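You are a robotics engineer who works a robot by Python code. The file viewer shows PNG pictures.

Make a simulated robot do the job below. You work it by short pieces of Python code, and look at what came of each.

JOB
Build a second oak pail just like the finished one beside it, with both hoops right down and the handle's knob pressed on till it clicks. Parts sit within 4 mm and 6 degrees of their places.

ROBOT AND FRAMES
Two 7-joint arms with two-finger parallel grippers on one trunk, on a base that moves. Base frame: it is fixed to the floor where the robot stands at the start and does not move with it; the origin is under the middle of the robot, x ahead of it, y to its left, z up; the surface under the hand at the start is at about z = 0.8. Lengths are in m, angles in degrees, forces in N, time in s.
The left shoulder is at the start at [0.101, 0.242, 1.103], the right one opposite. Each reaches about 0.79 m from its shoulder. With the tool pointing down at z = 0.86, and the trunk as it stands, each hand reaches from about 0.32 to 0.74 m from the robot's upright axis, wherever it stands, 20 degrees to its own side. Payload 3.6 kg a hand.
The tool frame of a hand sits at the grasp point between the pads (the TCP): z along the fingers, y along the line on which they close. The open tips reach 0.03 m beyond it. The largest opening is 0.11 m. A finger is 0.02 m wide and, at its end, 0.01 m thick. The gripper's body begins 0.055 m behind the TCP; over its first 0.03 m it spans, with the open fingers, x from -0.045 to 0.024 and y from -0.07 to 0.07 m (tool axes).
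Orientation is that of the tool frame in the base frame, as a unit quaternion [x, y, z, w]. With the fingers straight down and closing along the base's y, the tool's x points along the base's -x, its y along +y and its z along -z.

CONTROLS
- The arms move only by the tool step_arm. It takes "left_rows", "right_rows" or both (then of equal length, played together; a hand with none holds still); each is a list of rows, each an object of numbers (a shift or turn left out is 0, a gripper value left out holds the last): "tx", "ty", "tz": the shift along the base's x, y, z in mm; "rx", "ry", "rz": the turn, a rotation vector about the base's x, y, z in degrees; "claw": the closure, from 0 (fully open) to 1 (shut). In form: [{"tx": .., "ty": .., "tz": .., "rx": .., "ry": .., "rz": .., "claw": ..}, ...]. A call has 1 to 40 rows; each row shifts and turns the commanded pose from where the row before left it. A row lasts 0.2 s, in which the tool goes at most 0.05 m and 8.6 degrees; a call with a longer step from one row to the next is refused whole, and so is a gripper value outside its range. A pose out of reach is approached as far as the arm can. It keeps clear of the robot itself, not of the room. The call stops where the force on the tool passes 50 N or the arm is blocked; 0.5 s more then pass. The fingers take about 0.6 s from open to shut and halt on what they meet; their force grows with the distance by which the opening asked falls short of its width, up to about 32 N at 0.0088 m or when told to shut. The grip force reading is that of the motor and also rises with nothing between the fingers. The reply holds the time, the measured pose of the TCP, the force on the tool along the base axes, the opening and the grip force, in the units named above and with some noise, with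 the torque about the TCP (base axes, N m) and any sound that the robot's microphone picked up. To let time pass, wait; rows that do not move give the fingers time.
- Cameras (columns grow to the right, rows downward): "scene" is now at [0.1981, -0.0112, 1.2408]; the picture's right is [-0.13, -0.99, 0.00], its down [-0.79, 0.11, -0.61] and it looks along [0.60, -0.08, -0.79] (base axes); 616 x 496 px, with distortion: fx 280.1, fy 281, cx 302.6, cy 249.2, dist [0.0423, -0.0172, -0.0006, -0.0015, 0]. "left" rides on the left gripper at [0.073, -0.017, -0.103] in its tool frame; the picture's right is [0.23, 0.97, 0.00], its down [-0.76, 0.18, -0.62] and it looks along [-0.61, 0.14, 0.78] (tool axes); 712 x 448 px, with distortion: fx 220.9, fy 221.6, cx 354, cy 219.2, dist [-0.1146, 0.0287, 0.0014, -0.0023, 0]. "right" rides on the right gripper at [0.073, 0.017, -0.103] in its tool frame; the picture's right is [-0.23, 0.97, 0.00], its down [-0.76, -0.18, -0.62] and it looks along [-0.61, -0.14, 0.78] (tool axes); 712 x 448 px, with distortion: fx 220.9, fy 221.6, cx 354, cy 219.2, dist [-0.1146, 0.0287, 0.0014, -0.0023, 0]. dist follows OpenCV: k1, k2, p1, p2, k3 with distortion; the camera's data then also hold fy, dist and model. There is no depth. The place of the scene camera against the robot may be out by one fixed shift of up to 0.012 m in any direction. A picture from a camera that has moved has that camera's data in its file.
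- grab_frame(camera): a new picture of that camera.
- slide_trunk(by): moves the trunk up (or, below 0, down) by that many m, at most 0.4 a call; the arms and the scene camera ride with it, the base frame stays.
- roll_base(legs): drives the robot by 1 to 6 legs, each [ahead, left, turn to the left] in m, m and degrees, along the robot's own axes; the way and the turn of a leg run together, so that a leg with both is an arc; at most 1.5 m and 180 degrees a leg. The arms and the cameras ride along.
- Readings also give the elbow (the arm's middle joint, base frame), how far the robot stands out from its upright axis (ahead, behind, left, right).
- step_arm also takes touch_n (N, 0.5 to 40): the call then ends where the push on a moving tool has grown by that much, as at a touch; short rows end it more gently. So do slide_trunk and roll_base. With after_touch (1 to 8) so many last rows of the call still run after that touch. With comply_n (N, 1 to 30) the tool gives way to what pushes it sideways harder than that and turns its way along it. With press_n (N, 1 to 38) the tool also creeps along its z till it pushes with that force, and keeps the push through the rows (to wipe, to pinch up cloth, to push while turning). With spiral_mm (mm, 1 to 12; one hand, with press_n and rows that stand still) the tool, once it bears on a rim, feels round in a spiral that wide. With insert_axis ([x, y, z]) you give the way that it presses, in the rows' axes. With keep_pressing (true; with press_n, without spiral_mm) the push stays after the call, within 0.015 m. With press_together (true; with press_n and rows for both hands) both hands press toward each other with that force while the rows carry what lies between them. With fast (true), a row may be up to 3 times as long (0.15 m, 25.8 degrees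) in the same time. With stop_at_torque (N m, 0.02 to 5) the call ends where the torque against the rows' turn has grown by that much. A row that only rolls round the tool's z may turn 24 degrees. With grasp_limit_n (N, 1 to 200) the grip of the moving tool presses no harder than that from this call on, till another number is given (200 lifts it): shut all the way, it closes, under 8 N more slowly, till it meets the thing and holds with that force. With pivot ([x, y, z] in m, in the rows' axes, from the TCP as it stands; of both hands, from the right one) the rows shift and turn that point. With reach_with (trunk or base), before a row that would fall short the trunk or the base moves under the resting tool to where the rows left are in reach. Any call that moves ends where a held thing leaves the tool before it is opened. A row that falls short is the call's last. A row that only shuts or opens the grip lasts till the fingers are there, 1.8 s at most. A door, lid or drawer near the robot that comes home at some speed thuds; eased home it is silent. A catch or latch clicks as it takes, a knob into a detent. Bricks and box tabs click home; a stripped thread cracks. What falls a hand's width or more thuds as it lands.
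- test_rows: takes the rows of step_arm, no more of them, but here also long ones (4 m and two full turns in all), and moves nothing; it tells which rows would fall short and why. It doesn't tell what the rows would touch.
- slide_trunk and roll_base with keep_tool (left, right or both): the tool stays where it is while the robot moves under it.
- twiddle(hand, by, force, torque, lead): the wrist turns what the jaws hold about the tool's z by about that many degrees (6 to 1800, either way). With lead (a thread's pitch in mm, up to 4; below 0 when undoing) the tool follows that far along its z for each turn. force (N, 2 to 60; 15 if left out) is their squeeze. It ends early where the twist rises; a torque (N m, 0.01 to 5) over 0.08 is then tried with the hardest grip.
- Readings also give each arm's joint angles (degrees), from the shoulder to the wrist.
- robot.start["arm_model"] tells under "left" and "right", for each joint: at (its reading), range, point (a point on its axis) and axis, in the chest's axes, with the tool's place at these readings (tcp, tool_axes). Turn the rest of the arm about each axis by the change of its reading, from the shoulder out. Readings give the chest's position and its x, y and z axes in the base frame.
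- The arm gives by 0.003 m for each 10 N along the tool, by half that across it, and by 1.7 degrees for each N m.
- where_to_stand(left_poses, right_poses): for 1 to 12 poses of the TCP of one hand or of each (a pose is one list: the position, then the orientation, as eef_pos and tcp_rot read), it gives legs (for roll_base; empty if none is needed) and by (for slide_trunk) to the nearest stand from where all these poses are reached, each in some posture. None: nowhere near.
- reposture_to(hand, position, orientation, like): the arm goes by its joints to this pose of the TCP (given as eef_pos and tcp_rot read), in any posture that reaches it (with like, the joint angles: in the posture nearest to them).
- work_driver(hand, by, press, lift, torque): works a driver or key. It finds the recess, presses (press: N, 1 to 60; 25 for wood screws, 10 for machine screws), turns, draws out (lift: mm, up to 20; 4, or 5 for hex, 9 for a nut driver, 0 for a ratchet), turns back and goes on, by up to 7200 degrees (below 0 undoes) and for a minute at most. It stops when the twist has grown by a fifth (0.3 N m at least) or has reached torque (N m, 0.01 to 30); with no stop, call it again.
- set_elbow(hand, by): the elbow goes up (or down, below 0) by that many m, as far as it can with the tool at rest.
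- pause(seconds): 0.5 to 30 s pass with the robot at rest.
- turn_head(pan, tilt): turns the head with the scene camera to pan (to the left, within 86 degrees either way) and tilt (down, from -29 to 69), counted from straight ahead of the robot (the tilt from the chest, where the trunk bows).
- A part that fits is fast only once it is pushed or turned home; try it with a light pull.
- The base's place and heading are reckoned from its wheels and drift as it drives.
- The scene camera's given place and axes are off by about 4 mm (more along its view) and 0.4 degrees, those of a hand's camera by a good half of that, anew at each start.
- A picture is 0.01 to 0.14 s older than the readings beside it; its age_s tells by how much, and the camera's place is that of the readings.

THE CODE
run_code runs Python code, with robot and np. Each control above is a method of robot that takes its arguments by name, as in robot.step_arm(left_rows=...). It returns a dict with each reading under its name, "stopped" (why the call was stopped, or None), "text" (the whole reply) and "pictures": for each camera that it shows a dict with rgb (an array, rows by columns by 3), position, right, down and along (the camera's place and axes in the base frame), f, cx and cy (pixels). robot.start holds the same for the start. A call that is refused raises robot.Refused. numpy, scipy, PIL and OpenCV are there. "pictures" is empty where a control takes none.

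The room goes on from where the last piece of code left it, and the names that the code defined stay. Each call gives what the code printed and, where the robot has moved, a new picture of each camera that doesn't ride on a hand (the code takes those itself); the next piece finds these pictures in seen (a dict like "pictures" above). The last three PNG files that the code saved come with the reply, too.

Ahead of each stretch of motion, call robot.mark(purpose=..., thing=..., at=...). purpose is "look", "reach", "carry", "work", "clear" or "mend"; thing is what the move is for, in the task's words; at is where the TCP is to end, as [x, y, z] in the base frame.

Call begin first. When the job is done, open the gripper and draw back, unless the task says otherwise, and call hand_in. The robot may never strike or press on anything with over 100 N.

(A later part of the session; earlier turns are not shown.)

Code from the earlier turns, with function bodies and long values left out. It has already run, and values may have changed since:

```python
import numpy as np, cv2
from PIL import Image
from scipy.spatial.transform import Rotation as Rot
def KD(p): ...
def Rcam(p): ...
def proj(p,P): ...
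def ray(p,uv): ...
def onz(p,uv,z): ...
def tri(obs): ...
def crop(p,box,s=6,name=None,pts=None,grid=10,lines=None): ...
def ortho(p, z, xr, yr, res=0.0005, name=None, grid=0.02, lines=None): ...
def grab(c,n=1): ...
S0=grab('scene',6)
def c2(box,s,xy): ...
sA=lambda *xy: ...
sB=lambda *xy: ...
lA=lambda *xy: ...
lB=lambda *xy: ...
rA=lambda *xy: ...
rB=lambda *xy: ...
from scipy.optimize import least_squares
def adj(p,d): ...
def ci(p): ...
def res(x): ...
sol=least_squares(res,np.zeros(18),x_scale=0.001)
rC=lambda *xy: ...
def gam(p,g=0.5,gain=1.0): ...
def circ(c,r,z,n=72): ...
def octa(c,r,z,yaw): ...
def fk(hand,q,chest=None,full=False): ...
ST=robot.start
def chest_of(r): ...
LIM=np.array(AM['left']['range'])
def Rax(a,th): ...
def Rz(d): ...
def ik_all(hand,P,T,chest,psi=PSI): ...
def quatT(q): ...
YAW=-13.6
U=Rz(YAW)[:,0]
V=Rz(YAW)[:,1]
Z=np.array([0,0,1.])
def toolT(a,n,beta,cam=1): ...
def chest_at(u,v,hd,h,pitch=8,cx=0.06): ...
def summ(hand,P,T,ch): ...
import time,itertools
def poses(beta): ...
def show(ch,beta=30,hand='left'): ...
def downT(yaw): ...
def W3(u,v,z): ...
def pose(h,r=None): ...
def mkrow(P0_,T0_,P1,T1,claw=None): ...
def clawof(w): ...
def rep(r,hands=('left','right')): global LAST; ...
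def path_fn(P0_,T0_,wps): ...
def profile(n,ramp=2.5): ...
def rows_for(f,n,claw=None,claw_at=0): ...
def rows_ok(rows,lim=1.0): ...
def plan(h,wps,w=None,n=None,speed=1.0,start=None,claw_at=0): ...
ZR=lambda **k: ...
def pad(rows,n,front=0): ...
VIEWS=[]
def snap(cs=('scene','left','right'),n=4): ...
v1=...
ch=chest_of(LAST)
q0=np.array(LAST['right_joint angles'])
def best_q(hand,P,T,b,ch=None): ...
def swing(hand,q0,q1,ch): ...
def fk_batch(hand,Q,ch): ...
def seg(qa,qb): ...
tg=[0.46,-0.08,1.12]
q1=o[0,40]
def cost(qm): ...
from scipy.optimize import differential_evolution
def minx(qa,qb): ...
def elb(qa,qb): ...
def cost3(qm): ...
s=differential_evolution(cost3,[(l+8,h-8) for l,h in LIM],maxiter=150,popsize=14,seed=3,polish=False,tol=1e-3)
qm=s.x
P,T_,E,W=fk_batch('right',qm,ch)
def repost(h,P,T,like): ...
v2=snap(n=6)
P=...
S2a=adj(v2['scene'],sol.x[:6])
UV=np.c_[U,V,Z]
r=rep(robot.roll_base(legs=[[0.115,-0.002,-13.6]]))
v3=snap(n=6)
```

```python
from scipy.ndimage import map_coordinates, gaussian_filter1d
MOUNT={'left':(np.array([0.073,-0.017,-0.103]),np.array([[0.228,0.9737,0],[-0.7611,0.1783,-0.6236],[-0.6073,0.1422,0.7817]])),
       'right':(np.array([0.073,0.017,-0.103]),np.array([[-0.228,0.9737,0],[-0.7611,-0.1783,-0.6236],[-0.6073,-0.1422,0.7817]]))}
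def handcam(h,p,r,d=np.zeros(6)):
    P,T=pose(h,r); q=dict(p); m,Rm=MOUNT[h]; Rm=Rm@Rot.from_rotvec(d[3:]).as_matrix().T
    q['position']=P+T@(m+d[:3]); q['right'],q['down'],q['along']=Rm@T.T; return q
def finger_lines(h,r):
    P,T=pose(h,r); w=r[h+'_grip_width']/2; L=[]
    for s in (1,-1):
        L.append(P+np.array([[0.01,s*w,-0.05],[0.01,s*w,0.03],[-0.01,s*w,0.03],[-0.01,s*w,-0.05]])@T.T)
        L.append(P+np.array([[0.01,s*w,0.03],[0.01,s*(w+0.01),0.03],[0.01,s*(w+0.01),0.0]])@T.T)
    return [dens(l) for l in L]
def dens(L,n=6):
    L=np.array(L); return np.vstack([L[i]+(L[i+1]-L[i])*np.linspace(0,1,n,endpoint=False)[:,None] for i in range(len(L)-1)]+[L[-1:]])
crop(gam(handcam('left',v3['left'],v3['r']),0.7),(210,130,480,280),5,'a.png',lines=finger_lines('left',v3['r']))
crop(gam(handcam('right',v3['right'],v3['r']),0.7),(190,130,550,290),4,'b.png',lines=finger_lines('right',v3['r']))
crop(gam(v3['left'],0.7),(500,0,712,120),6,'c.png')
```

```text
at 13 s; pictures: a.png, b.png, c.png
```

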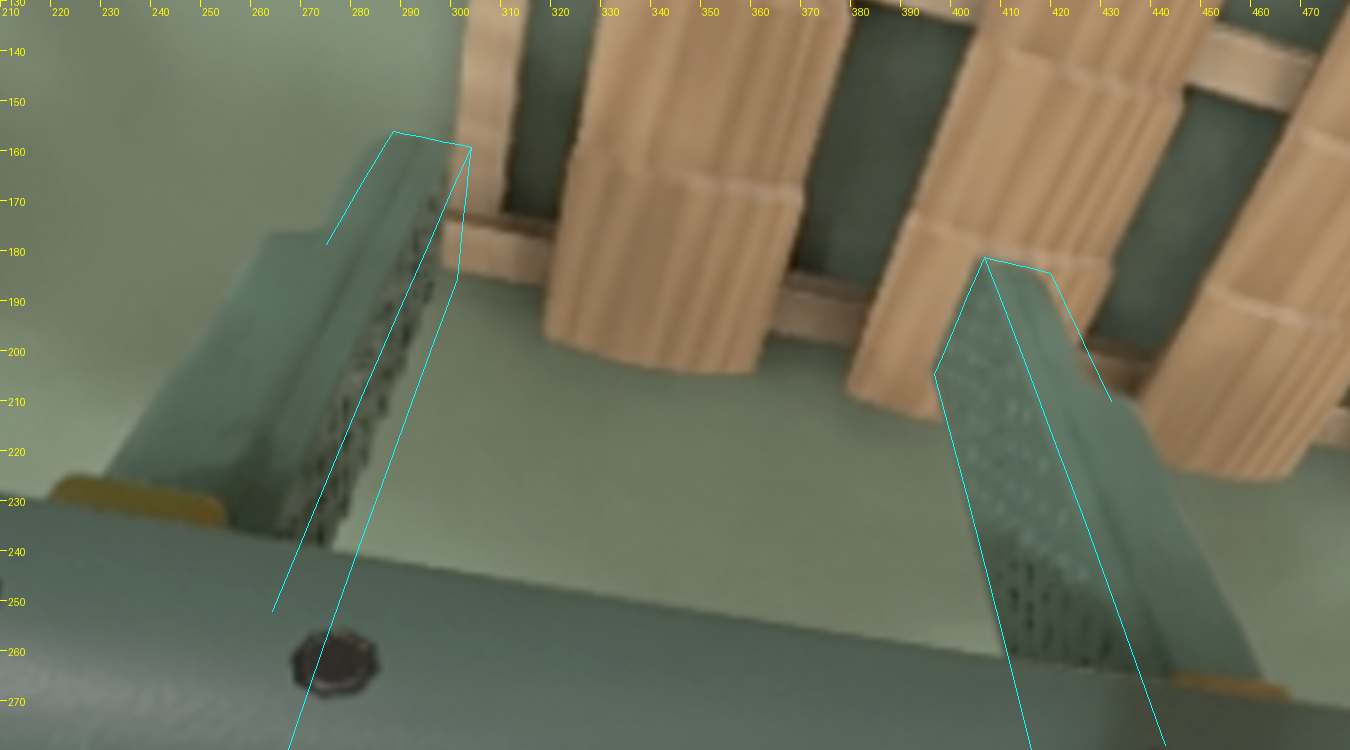

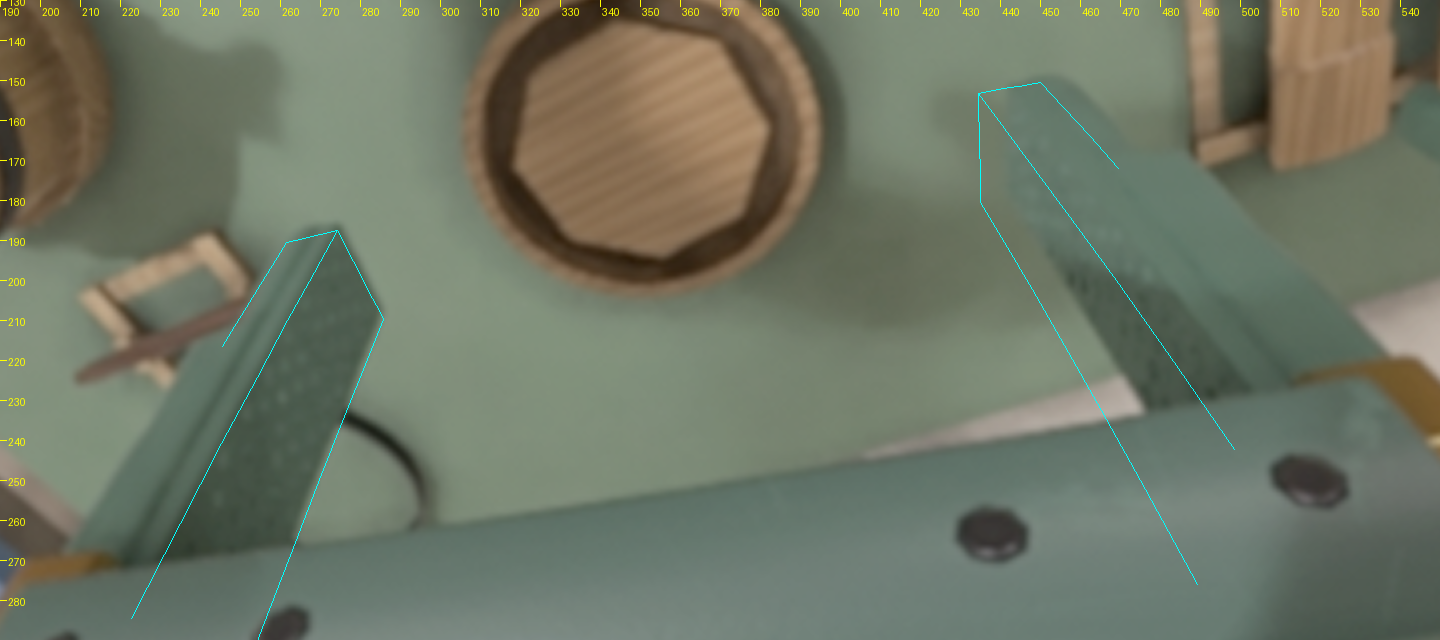

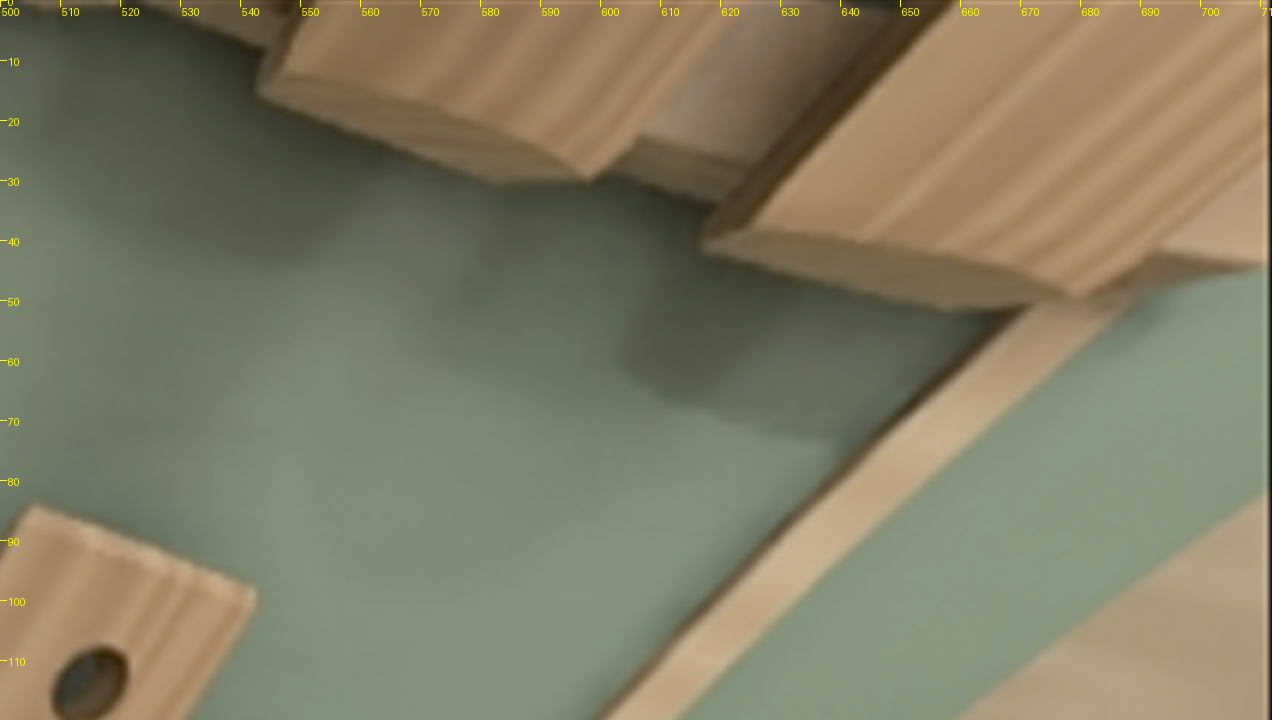

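```python
def tile(ims,name,cols=2):
    w=max(i.width for i in ims);h=max(i.height for i in ims); rows=(len(ims)+cols-1)//cols
    o=Image.new('RGB',(w*cols,h*rows))
    for k,i in enumerate(ims): o.paste(i,((k%cols)*w,(k//cols)*h))
    o.save(name)
def stretch(p,lo=30,hi=160):
    q=dict(p); q['rgb']=np.clip((p['rgb'].astype(float)-lo)*255/(hi-lo),0,255).astype(np.uint8); return q
ims=[]
for h,v,bs in [('left',VIEWS[0],[(240,140),(410,178)]),('left',v1,[(270,145),(385,170)]),('right',VIEWS[0],[(250,178),(425,140)])]:
    p=stretch(handcam(h,v[h],v['r']))
    for b in bs: ims.append(crop(p,(b[0],b[1],b[0]+50,b[1]+50),9,lines=finger_lines(h,v['r'])))
tile([ims[i] for i in (0,2,4,1,3,5)],'a.png',3)
```

```text
at 13 s; pictures: a.png
```

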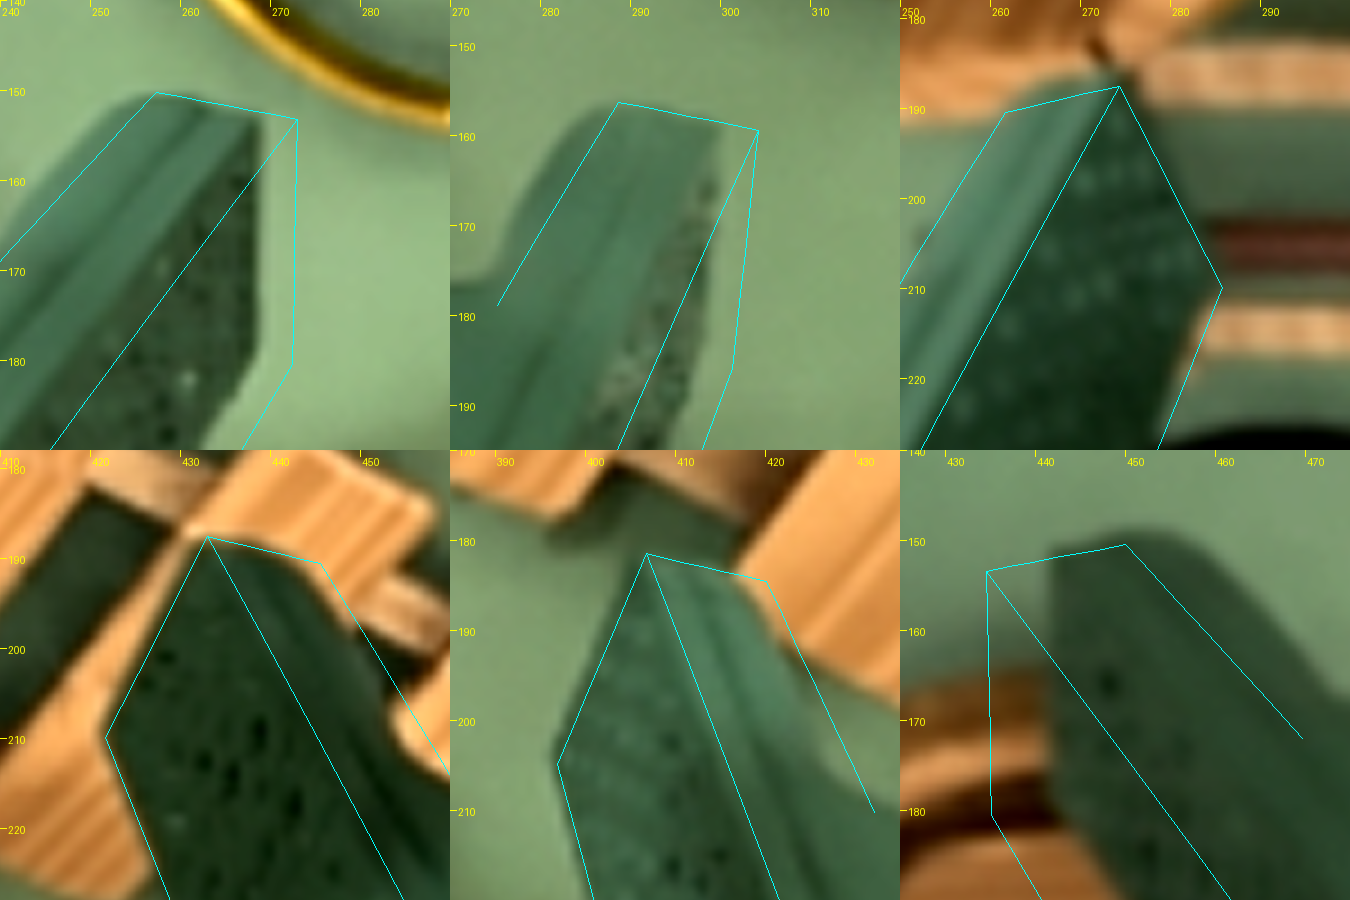

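```python
def samp(img,uv):
    return np.stack([map_coordinates(img[...,c],[uv[...,1],uv[...,0]],order=1,mode='nearest') for c in range(3)],-1)
def find_edges(p,P,Pout,Tg,kind,rng=3.0):
    """P edge points, Pout a point just on the 'outside', Tg tangent. returns mask, measured uv, normal"""
    img=p['rgb'].astype(float); a=proj(p,P); t=proj(p,P+Tg*0.001)-a; t/=np.linalg.norm(t,axis=1,keepdims=True)+1e-12
    n=np.c_[t[:,1],-t[:,0]]; n*=np.sign(((proj(p,Pout)-a)*n).sum(1))[:,None]
    s=np.arange(-rng-2.5,rng+2.51,0.25); pr=sum(samp(img,a[:,None]+s[None,:,None]*n[:,None]+k*t[:,None]) for k in (-1,0,1))/3
    R_,G_,B_=pr[...,0],pr[...,1],pr[...,2]
    f={'wg':R_-G_*1.0,'ld':R_+G_,'dl':-(R_+G_),'gw':G_-R_}[kind]
    g=-gaussian_filter1d(f,2.0,axis=1,order=1)*4; g2=np.where(np.abs(s)<=rng,g,-1e9); i=g2.argmax(1); k=np.arange(len(P))
    y0,y1,y2=g[k,i-1],g[k,i],g[k,i+1]; off=s[i]+0.25*np.clip(0.5*(y0-y2)/(y0-2*y1+y2-1e-9),-1,1)
    H,W=img.shape[:2]; ok=(a[:,0]>6)&(a[:,0]<W-6)&(a[:,1]>6)&(a[:,1]<H-6)&(np.abs(s[i])<rng-0.1)
    c=(P-p['position'])@Rcam(p).T; ok&=np.hypot(c[:,0],c[:,1])/np.maximum(c[:,2],1e-6)<1.7
    ci_,co=pr[k,i-9],pr[k,i+9]
    if kind=='wg': ok&=(ci_[:,0]>1.15*ci_[:,1])&(co[:,0]<1.02*co[:,1])&(y1>4)
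    elif kind=='gw': ok&=(co[:,0]>1.15*co[:,1])&(ci_[:,0]<1.02*ci_[:,1])&(y1>4)
    elif kind=='ld': ok&=(y1>12)&(ci_[:,0]>1.1*ci_[:,1])&(co[:,0]>1.1*co[:,1])
    else: ok&=(y1>12)
    return ok,a+off[:,None]*n,n
G=dict(Ri=0.0585,R0=0.0745,R1=0.0715,R2=0.0685,gap=0.001,h1=0.057,h2=0.102,Ls=0.132,Ll=0.182,zr=0.818,
       cx=0.6197,cy=-0.2767,cyaw=np.radians(-5.3),zb=0.832,Ap=0.0577,Rin=0.0765,Rout=0.084,zt=0.804,padg=0.0011,padx=0.0098,padz=0.03)
RACK={'f1':(.558,.204),'f2':(.558,.288),'f3':(.558,.372),'f4':(.558,.456),'b1':(.799,.204),'b2':(.799,.288),'b3':(.799,.372),'b4':(.799,.456)}
SIG=dict(R0=.003,R1=.003,R2=.003,gap=.001,Ls=.005,Ll=.005,zr=.005,cx=.01,cy=.01,cyaw=.05,zb=.005,Ap=.003,Rin=.003,Rout=.003,zt=.005,padg=.001,padx=.0004,padz=.0004)
for k,(u,v) in RACK.items():
    G[k+'u']=u;G[k+'v']=v;G[k+'a']=0.; SIG[k+'u']=.01;SIG[k+'v']=.01;SIG[k+'a']=.05
for c,sp,sr in (('left',.0025,.25),('right',.0025,.25),('scene',.007,.4)):
    for i in range(6): G[f'{c}{i}']=0.; SIG[f'{c}{i}']=sp if i<3 else np.radians(sr)
for i,s_ in enumerate((.01,.01,.02)): G[f'odo{i}']=0.; SIG[f'odo{i}']=s_
def corner(g,R):
    al=np.radians(22.5)-g['gap']/2/R; return R*np.cos(al),R*np.sin(al)
def incorner(g): return g['Ri'],g['Ri']*np.tan(np.pi/8)-g['gap']/2/np.cos(np.pi/8)
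def stave_edges(g,long):
    """local (n-Ri,t,h): points, tangents"""
    L=g['Ll'] if long else g['Ls']; P=[];T=[]
    for R,ha,hb,m in ((g['R0'],0.003,g['h1']-0.004,10),(g['R1'],g['h1']+0.006,g['h2']-0.004,7),(g['R2'],g['h2']+0.006,L-0.005,12 if long else 4)):
        for n,t in (corner(g,R),incorner(g)):
            for s in (1,-1):
                for h in np.linspace(ha,hb,m): P.append((n-g['Ri'],s*t,h)); T.append((0,0,1))
    for a in np.radians(np.linspace(-19,19,9)):
        P.append((g['R0']*np.cos(a)-g['Ri'],g['R0']*np.sin(a),0)); T.append((-np.sin(a),np.cos(a),0))
        for h in (0,L): P.append((0,g['Ri']*np.tan(a),h)); T.append((0,1,0))
    return np.array(P),np.array(T)
def stave_hulls(g,long):
    L=g['Ll'] if long else g['Ls']; H=[]
    for R,ha,hb in ((g['R0'],0,g['h1']),(g['R1'],g['h1'],g['h2']),(g['R2'],g['h2'],L)):
        al=np.radians(22.5)-g['gap']/2/R; a=np.linspace(-al,al,9); n,t=incorner(g)
        sec=np.r_[np.c_[R*np.cos(a)-g['Ri'],R*np.sin(a)],[[0,t],[0,-t]]]
        H.append(np.vstack([np.c_[sec,np.full(len(sec),h)] for h in (ha,hb)]))
    return H
def stave_lines(g,long,O,M):
    Ls=[]
    for H in stave_hulls(g,long):
        a,b=H[:11],H[11:]; Ls+=[np.r_[a,a[:1]],np.r_[b,b[:1]]]+[dens([a[i],b[i]]) for i in (0,8,9,10)]
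    return [O+l@M.T for l in Ls]
def rack_pose(g,k):
    R=Rz(YAW+np.degrees(g[k+'a'])); a=-R[:,0]; return W3(g[k+'u'],g[k+'v'],g['zr']),np.c_[Z,np.cross(a,Z),a]
def pin(p,P):
    c=(P-p['position'])@Rcam(p).T; return (c[:,:2]/np.maximum(c[:,2:],1e-3)*p['f']).astype(np.float32)
def silhouette(p,P,Tg,hulls):
    Hs=[cv2.convexHull(pin(p,H)) for H in hulls]
    dep=lambda Q:np.array([max(cv2.pointPolygonTest(H,(float(x),float(y)),True) for H in Hs) for x,y in pin(p,Q)])
    nn=np.cross(Tg,P-p['position']); nn/=np.linalg.norm(nn,axis=1,keepdims=True)
    sg=np.where(dep(P+nn*.001)<dep(P-nn*.001),1,-1)
    return dep(P)<0.08,P+nn*.001*sg[:,None]
def base_edges(g):
    c=np.array([g['cx'],g['cy'],0]); P=[];T=[];O=[]
    for k in range(8):
        a=g['cyaw']+k*np.pi/4; n=np.array([np.cos(a),np.sin(a),0]); t=np.array([-n[1],n[0],0])
        for s in np.linspace(-.018,.018,7): P.append(c+n*g['Ap']+t*s+Z*g['zb']);T.append(t);O.append(n)
    for R,z,sg in ((g['Rin'],g['zb'],-1),(g['Rout'],g['zb'],1),(g['Rout'],g['zt'],1)):
        for a in np.linspace(0,2*np.pi,56,endpoint=False):
            n=np.array([np.cos(a),np.sin(a),0]); P.append(c+n*R+Z*z);T.append([-n[1],n[0],0]);O.append(sg*n)
    return np.array(P),np.array(T),np.array(O)
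def vec(g,c,n=6): return np.array([g.get(f'{c}{i}',0.) for i in range(n)])
USE_GIVEN=False
def cam(g,vi,c):
    v=VIEWS[vi]; p=v[c]; d=vec(g,c)
    if c=='scene':
        Rh=Rz(v['r']['robot x, y, heading'][2]); q=adj(p,np.r_[Rh@d[:3],Rh@d[3:]])
    elif USE_GIVEN:
        T=pose(c,v['r'])[1]; q=adj(p,np.r_[T@d[:3],T@d[3:]])
    else: q=handcam(c,p,v['r'],d)
    q=adj(q,vec(g,f'v{vi%len(VIEWS)}{c}'))
    if 0<=vi<3:
        o=vec(g,'odo',3); Ro=Rz(np.degrees(o[2])); c0=np.array([.6,-.1,0]); q=adj(q,np.r_[Ro@(q['position']-c0)+c0-q['position']+[o[0],o[1],0],0,0,o[2]])
    return q
def model_pts(g,what):
    if what=='base': return base_edges(g)[0]
    O,M=rack_pose(g,what); return O+stave_edges(g,what in('b1','b3'))[0]@M.T
def measure(g,vi,c,what,rng):
    p=cam(g,vi,c)
    if what=='base':
        P,T,O=base_edges(g); ok1,uv1,n1=find_edges(p,P[:112],P[:112]+O[:112]*.001,T[:112],'ld',rng); ok2,uv2,n2=find_edges(p,P[112:],P[112:]+O[112:]*.001,T[112:],'wg',rng)
        face=((p['position']-P)*O).sum(1)>0; ok2&=np.r_[~face[112:168],face[168:]]
        return np.r_[ok1,ok2],np.r_[uv1,uv2],np.r_[n1,n2]
    lg=what in('b1','b3'); O,M=rack_pose(g,what); P,T=stave_edges(g,lg); P=O+P@M.T; T=T@M.T
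    m,Po=silhouette(p,P,T,[O+H@M.T for H in stave_hulls(g,lg)]); ok,uv,n=find_edges(p,P,Po,T,'wg',rng); return ok&m,uv,n
FING=[('left',0.1099,[(268.8,152.6),(268.4,179.6),(431.8,187.7),(421.3,209.3)]),('left',0.0699,[(300.0,158.9),(297.4,185.2),(405.8,181.7),(396.2,203.8)]),('right',0.1101,[(274.0,185.8),(285.3,207.0),(441.7,150.8),(441.3,178.0)])]
def fing_res(g):
    r=[]
    for h,w,uv in FING:
        p=handcam(h,VIEWS[0][h],ST,vec(g,h)); P,T=pose(h,ST); y=w/2+g['padg']
        r.append((proj(p,P+np.array([[sx*g['padx'],sy*y,g['padz']] for sy in(-1,1) for sx in(1,-1)])@T.T)-uv).ravel()/0.25)
    return np.concatenate(r)
def fit(g,sig,items,rngs=(4,2.5,1.5),prior=None,extra=None,verbose=True,w=0.8):
    g=dict(g); prior=prior or dict(g); ks=list(sig); sg=np.array([sig[k] for k in ks]); x0=np.array([prior.get(k,0.) for k in ks])
    for rng in rngs:
        ms=[(vi,c,wh)+measure(g,vi,c,wh,rng) for vi,c,wh in items]; ms=[m for m in ms if m[3].sum()>3]
        def parts(gg):
            cc={};mm={};r=[]
            for vi,c,wh,ok,uv,n in ms:
                if (vi,c) not in cc: cc[vi,c]=cam(gg,vi,c)
                if wh not in mm: mm[wh]=model_pts(gg,wh)
                r.append(((proj(cc[vi,c],mm[wh][ok])-uv[ok])*n[ok]).sum(1))
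            return r
        def f(x):
            gg=dict(g); gg.update(zip(ks,x0+x*sg)); e=np.concatenate(parts(gg)); e=e/np.sqrt(np.sqrt(1+(e/0.4)**2))/w
            return np.r_[e,x,extra(gg) if extra else []]
        s=least_squares(f,(np.array([g.get(k,0.) for k in ks])-x0)/sg,max_nfev=5,diff_step=None); g.update(zip(ks,x0+s.x*sg))
    if verbose:
        d={}
        for m,e in zip(ms,parts(g)): d.setdefault(m[:2],[]).append(e)
        print('cost',round(s.cost,1),{k:(len(np.concatenate(e)),round(float(np.sqrt(np.mean(np.concatenate(e)**2))),2)) for k,e in d.items()})
    sd=np.sqrt(np.diag(np.linalg.inv(s.jac.T@s.jac)))*sg
    return g,dict(zip(ks,sd))
VC=[(0,'scene'),(0,'left'),(0,'right'),(2,'left'),(2,'right'),(3,'scene'),(3,'left'),(3,'right')]
ITEMS=[(vi,c,w) for vi,c in VC for w in list(RACK)+['base']]
G0=dict(G); t0=time.time()
G1,SD=fit(G,SIG,ITEMS,(5,3,1.5),G0,fing_res); print(time.time()-t0)
def pg(g,sd,ks=None): print('; '.join(f'{k} {g[k]*1000:.1f}±{sd[k]*1000:.1f}' for k in (ks or sd)))
pg(G1,SD); print(fing_res(G1).round(1))
```

```text
cost 186.7 {(0, 'scene'): (484, 0.41), (0, 'left'): (350, 0.33), (0, 'right'): (248, 0.39), (2, 'left'): (222, 0.25), (2, 'right'): (352, 0.47), (3, 'scene'): (469, 0.37), (3, 'left'): (230, 0.31), (3, 'right'): (295, 0.38)}
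6.794523477554321
R0 73.1±0.4; R1 70.4±0.4; R2 67.4±0.4; gap -2.9±0.3; Ls 134.5±0.2; Ll 184.9±0.4; zr 816.2±0.8; cx 624.0±0.4; cy -281.4±0.3; cyaw -82.0±10.0; zb 828.8±0.7; Ap 57.8±0.1; Rin 77.3±0.1; Rout 86.2±0.2; zt 801.8±0.9; padg 1.6±0.2; padx 9.8±0.1; padz 30.0±0.4; f1u 563.9±0.3; f1v 203.9±0.3; f1a -7.2±3.4; f2u 564.6±0.4; f2v 289.0±0.3; f2a -7.6±3.4; f3u 565.2±0.4; f3v 374.1±0.4; f3a -7.2±3.9; f4u 565.7±0.4; f4v 459.3±0.7; f4a -7.0±6.5; b1u 807.1±0.5; b1v 202.0±0.3; b1a -7.8±2.1; b2u 808.1±0.5; b2v 287.3±0.4; b2a -4.7±4.7; b3u 808.6±0.5; b3v 372.6±0.4; b3a -3.3±3.0; b4u 809.4±0.5; b4v 457.5±0.7; b4a -8.8±8.0; left0 0.8±0.3; left1 1.5±0.2; left2 -1.8±0.6; left3 -0.6±0.8; left4 0.8±0.7; left5 0.9±0.6; right0 -1.9±0.3; right1 -2.7±0.2; right2 1.1±0.6; right3 1.3±0.6; right4 -0.7±0.8; right5 -5.2±0.6; scene0 1.8±0.6; scene1 2.8±0.7; scene2 5.0±0.8; scene3 -2.0±0.9; scene4 -0.6±1.2; scene5 6.0±1.0; odo0 -0.4±0.2; odo1 -3.1±0.2; odo2 -8.7±0.6
[ 0.6  1.7  1.4 -1.1  0.  -0.2 -1.5 -0.2 -0.9  0.6 -0.1 -1.9  0.1 -0.1  0.8  1.7 -0.3 -1.5 -0.4  3.2 -0.7 -0.4  0.6 -1. ]
at 13 s; pictures: none, as the robot has not moved
```

```python
def bias(g,c,wh,N):
    b=np.full(N,g.get('bw'+c,0.))
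    if wh=='base': b[:112]=g.get('bl'+c,0.)
    return b
def fit(g,sig,items,rngs=(4,2.5,1.5),prior=None,extra=None,verbose=True,w=0.8):
    g=dict(g); prior=prior or dict(g); ks=list(sig); sg=np.array([sig[k] for k in ks]); x0=np.array([prior.get(k,0.) for k in ks])
    for rng in rngs:
        ms=[(vi,c,wh)+measure(g,vi,c,wh,rng) for vi,c,wh in items]; ms=[m for m in ms if m[3].sum()>3]
        def parts(gg):
            cc={};mm={};r=[]
            for vi,c,wh,ok,uv,n in ms:
                if (vi,c) not in cc: cc[vi,c]=cam(gg,vi,c)
                if wh not in mm: mm[wh]=model_pts(gg,wh)
                r.append(((proj(cc[vi,c],mm[wh][ok])-uv[ok])*n[ok]).sum(1)+bias(gg,c,wh,len(ok))[ok])
            return r
        def f(x):
            gg=dict(g); gg.update(zip(ks,x0+x*sg)); e=np.concatenate(parts(gg)); e=e/np.sqrt(np.sqrt(1+(e/0.4)**2))/w
            return np.r_[e,x,extra(gg) if extra else []]
        s=least_squares(f,(np.array([g.get(k,0.) for k in ks])-x0)/sg,max_nfev=8); g.update(zip(ks,x0+s.x*sg))
    if verbose:
        d={}
        for m,e in zip(ms,parts(g)): d.setdefault(m[:2],[]).append(e)
        print('cost',round(s.cost,1),{k:(len(np.concatenate(e)),round(float(np.sqrt(np.mean(np.concatenate(e)**2))),2)) for k,e in d.items()})
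    global MS; MS=ms
    return g,dict(zip(ks,np.sqrt(np.diag(np.linalg.inv(s.jac.T@s.jac)))*sg))
for c in ('scene','left','right'): SIG['bw'+c]=0.7; SIG['bl'+c]=0.3
G0['h1']=G1['h1']=0.059; G0['h2']=G1['h2']=0.104
RES={}
for USE_GIVEN in (True,False):
    g,sd=fit(G1,SIG,ITEMS,(2,1.5),G0,None if USE_GIVEN else fing_res); pg(g,sd); RES[USE_GIVEN]=g
G1=RES[False]
def rack_lines(g,ks=RACK): return sum([stave_lines(g,k in('b1','b3'),*rack_pose(g,k)) for k in ks],[])
def base_lines(g):
    c=(g['cx'],g['cy']); return [dens(octa(c,g['Ap']/np.cos(np.pi/8),g['zb'],np.degrees(g['cyaw']))),circ(c,g['Rin'],g['zb']),circ(c,g['Rout'],g['zb']),circ(c,g['Rout'],g['zt'])]
crop(cam(G1,2,'left'),(200,0,480,200),5,'a.png',lines=rack_lines(G1))
crop(cam(G1,3,'left'),(500,0,712,120),6,'b.png',lines=rack_lines(G1,['f3','f4','b3']))
tile([crop(gam(cam(G1,3,'right'),0.7),(295,105,405,215),6,lines=base_lines(G1)),crop(gam(cam(G1,3,'left'),0.6),(0,0,160,140),4.5,lines=base_lines(G1))],'c.png')
```

```text
cost 175.6 {(0, 'scene'): (490, 0.34), (0, 'left'): (355, 0.34), (0, 'right'): (254, 0.42), (2, 'left'): (223, 0.27), (2, 'right'): (349, 0.45), (3, 'scene'): (473, 0.32), (3, 'left'): (227, 0.47), (3, 'right'): (294, 0.43)}
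R0 72.5±0.4; R1 69.7±0.4; R2 66.8±0.4; gap -2.9±0.4; Ls 134.5±0.3; Ll 185.1±0.5; zr 814.8±1.6; cx 620.6±1.3; cy -280.7±1.3; cyaw -90.3±12.5; zb 829.8±1.5; Ap 59.0±0.3; Rin 76.4±0.3; Rout 85.8±0.3; zt 803.9±1.6; padg 1.1±1.0; padx 9.8±0.4; padz 30.0±0.4; f1u 561.7±1.4; f1v 204.4±1.4; f1a -6.3±3.3; f2u 562.4±1.4; f2v 289.9±1.5; f2a -7.9±3.5; f3u 563.0±1.4; f3v 375.4±1.5; f3a -8.9±3.9; f4u 563.7±1.4; f4v 461.6±1.6; f4a -4.2±6.6; b1u 806.1±1.4; b1v 201.6±1.3; b1a -11.5±2.4; b2u 806.9±1.4; b2v 287.6±1.4; b2a -7.0±5.3; b3u 807.6±1.4; b3v 373.3±1.4; b3a -6.5±2.9; b4u 808.5±1.4; b4v 458.1±1.6; b4a -14.3±7.6; left0 4.0±1.4; left1 2.6±1.4; left2 -2.0±1.5; left3 -0.9±1.0; left4 -1.9±0.9; left5 2.1±0.9; right0 1.7±1.5; right1 -1.9±1.4; right2 1.3±1.5; right3 3.6±1.0; right4 -1.1±1.3; right5 -3.6±0.9; scene0 -0.8±1.6; scene1 2.9±1.6; scene2 4.9±1.6; scene3 -2.8±0.9; scene4 -0.5±1.2; scene5 5.8±1.1; odo0 -0.2±0.4; odo1 -3.0±0.4; odo2 -7.4±0.6; bwscene 147.5±82.2; blscene -473.5±126.0; bwleft 334.1±95.4; blleft -264.4±170.8; bwright 259.3±87.1; blright -286.6±123.6
cost 183.4 {(0, 'scene'): (484, 0.4), (0, 'left'): (351, 0.34), (0, 'right'): (252, 0.39), (2, 'left'): (222, 0.26), (2, 'right'): (351, 0.48), (3, 'scene'): (469, 0.36), (3, 'left'): (233, 0.3), (3, 'right'): (295, 0.36)}
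R0 72.9±0.4; R1 70.2±0.4; R2 67.2±0.4; gap -2.7±0.4; Ls 134.2±0.3; Ll 184.5±0.5; zr 816.3±0.9; cx 624.1±0.4; cy -281.4±0.3; cyaw -81.7±9.9; zb 828.8±0.7; Ap 57.8±0.2; Rin 77.4±0.2; Rout 86.0±0.2; zt 801.6±0.9; padg 1.6±0.2; padx 9.8±0.1; padz 30.0±0.4; f1u 563.8±0.4; f1v 203.9±0.3; f1a -7.3±3.3; f2u 564.5±0.4; f2v 289.0±0.3; f2a -7.6±3.4; f3u 565.2±0.4; f3v 374.1±0.4; f3a -7.6±3.9; f4u 565.7±0.4; f4v 459.2±0.7; f4a -7.3±6.4; b1u 806.9±0.5; b1v 201.9±0.3; b1a -8.1±2.1; b2u 808.0±0.5; b2v 287.2±0.4; b2a -4.7±4.7; b3u 808.4±0.5; b3v 372.6±0.4; b3a -3.4±3.0; b4u 809.2±0.5; b4v 457.2±0.7; b4a -10.0±8.0; left0 0.8±0.3; left1 1.5±0.2; left2 -1.7±0.6; left3 -0.5±0.8; left4 0.6±0.7; left5 0.9±0.6; right0 -1.8±0.3; right1 -2.7±0.2; right2 1.1±0.6; right3 1.3±0.6; right4 -1.1±0.8; right5 -5.4±0.6; scene0 1.9±0.6; scene1 3.3±0.7; scene2 4.7±0.8; scene3 -2.5±0.9; scene4 -0.9±1.2; scene5 5.5±1.0; odo0 -0.4±0.2; odo1 -3.0±0.2; odo2 -8.9±0.6; bwscene 43.1±81.0; blscene -124.7±105.7; bwleft 140.0±92.9; blleft -52.3±159.2; bwright 182.1±84.1; blright 137.2±102.9
at 13 s; pictures: a.png, b.png, c.png
```

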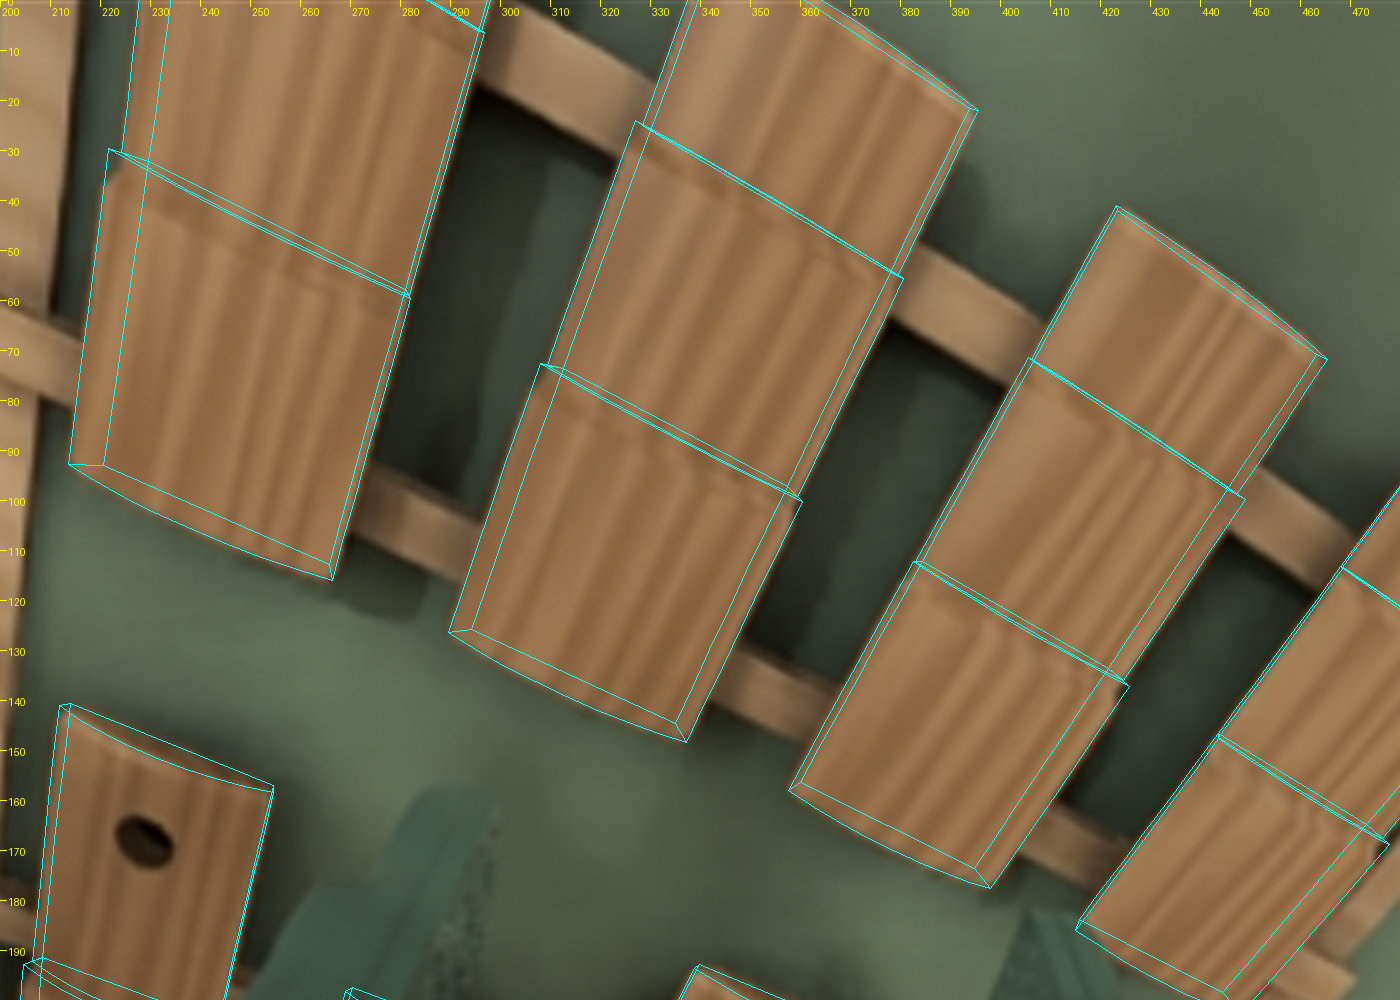

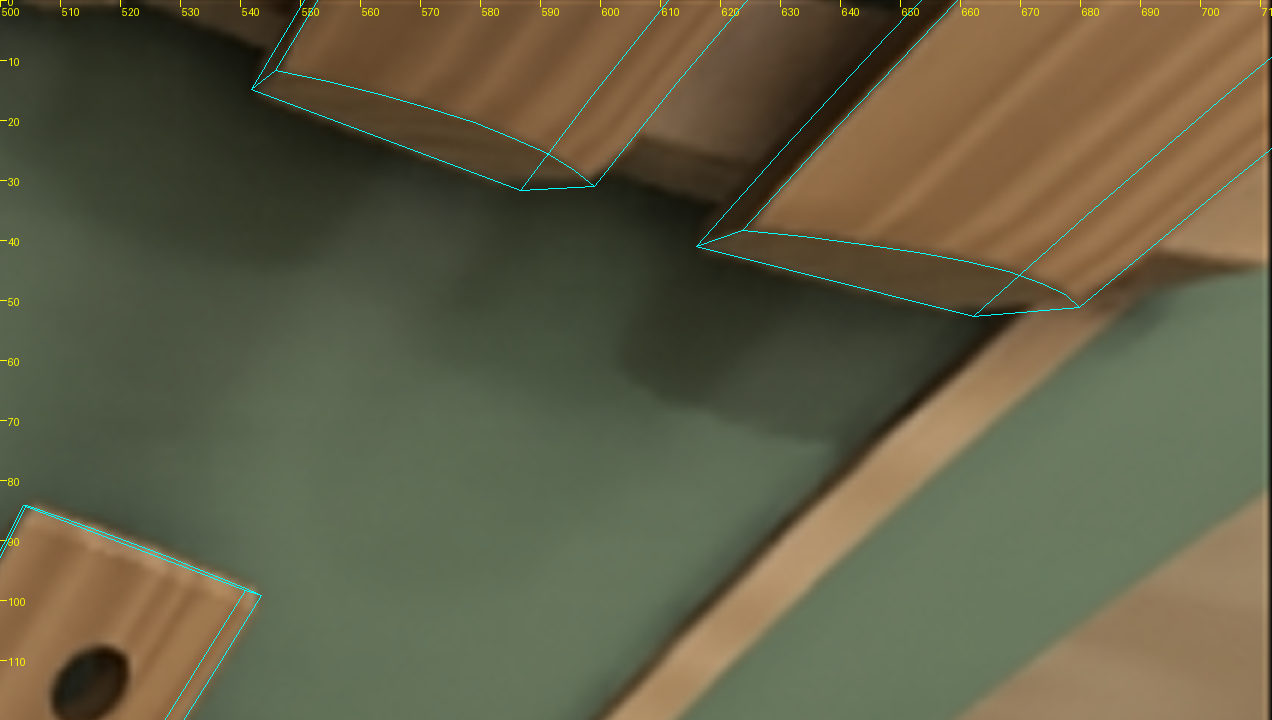

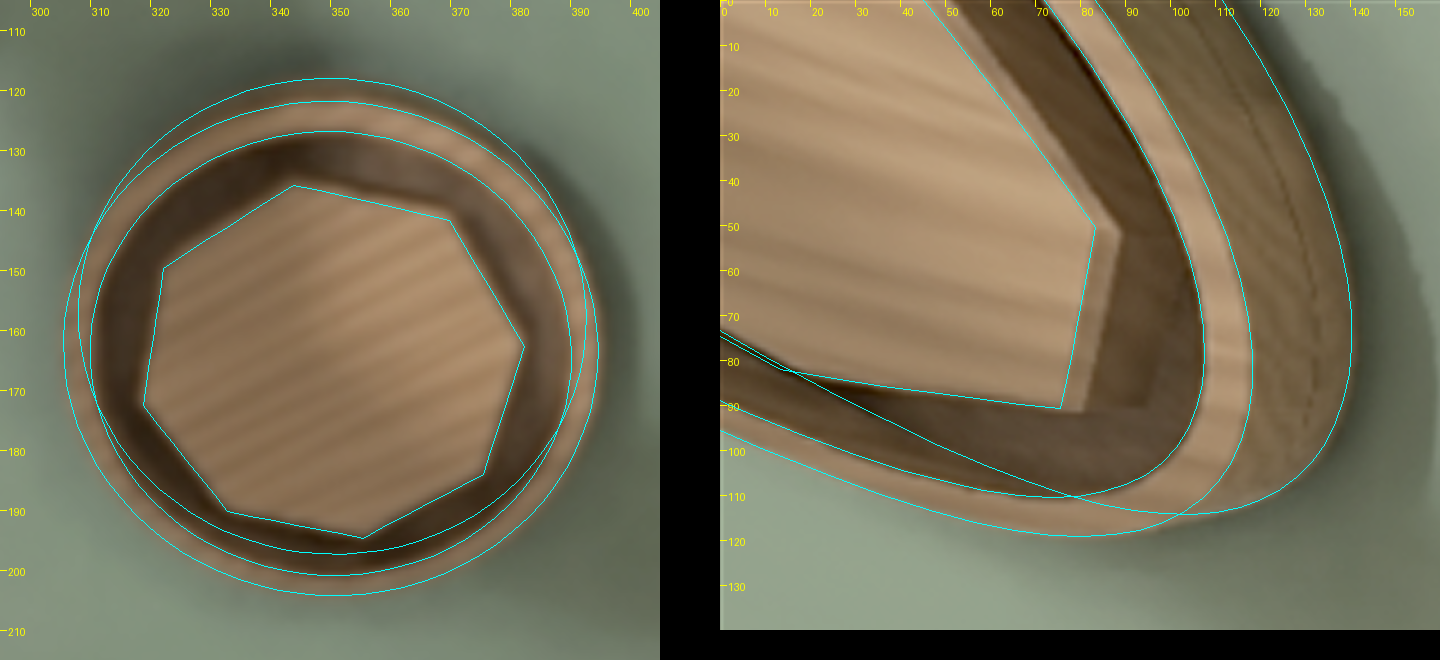

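```python
crop(gam(cam(G1,3,'left'),0.8,1.5),(0,0,150,130),9,'a.png')
crop(gam(cam(G1,3,'right'),0.8,1.6),(300,112,400,210),12,'b.png')
crop(gam(cam(G1,3,'scene'),0.8,1.6),(290,190,395,280),12,'c.png')
```

```text
at 13 s; pictures: a.png, b.png, c.png
```

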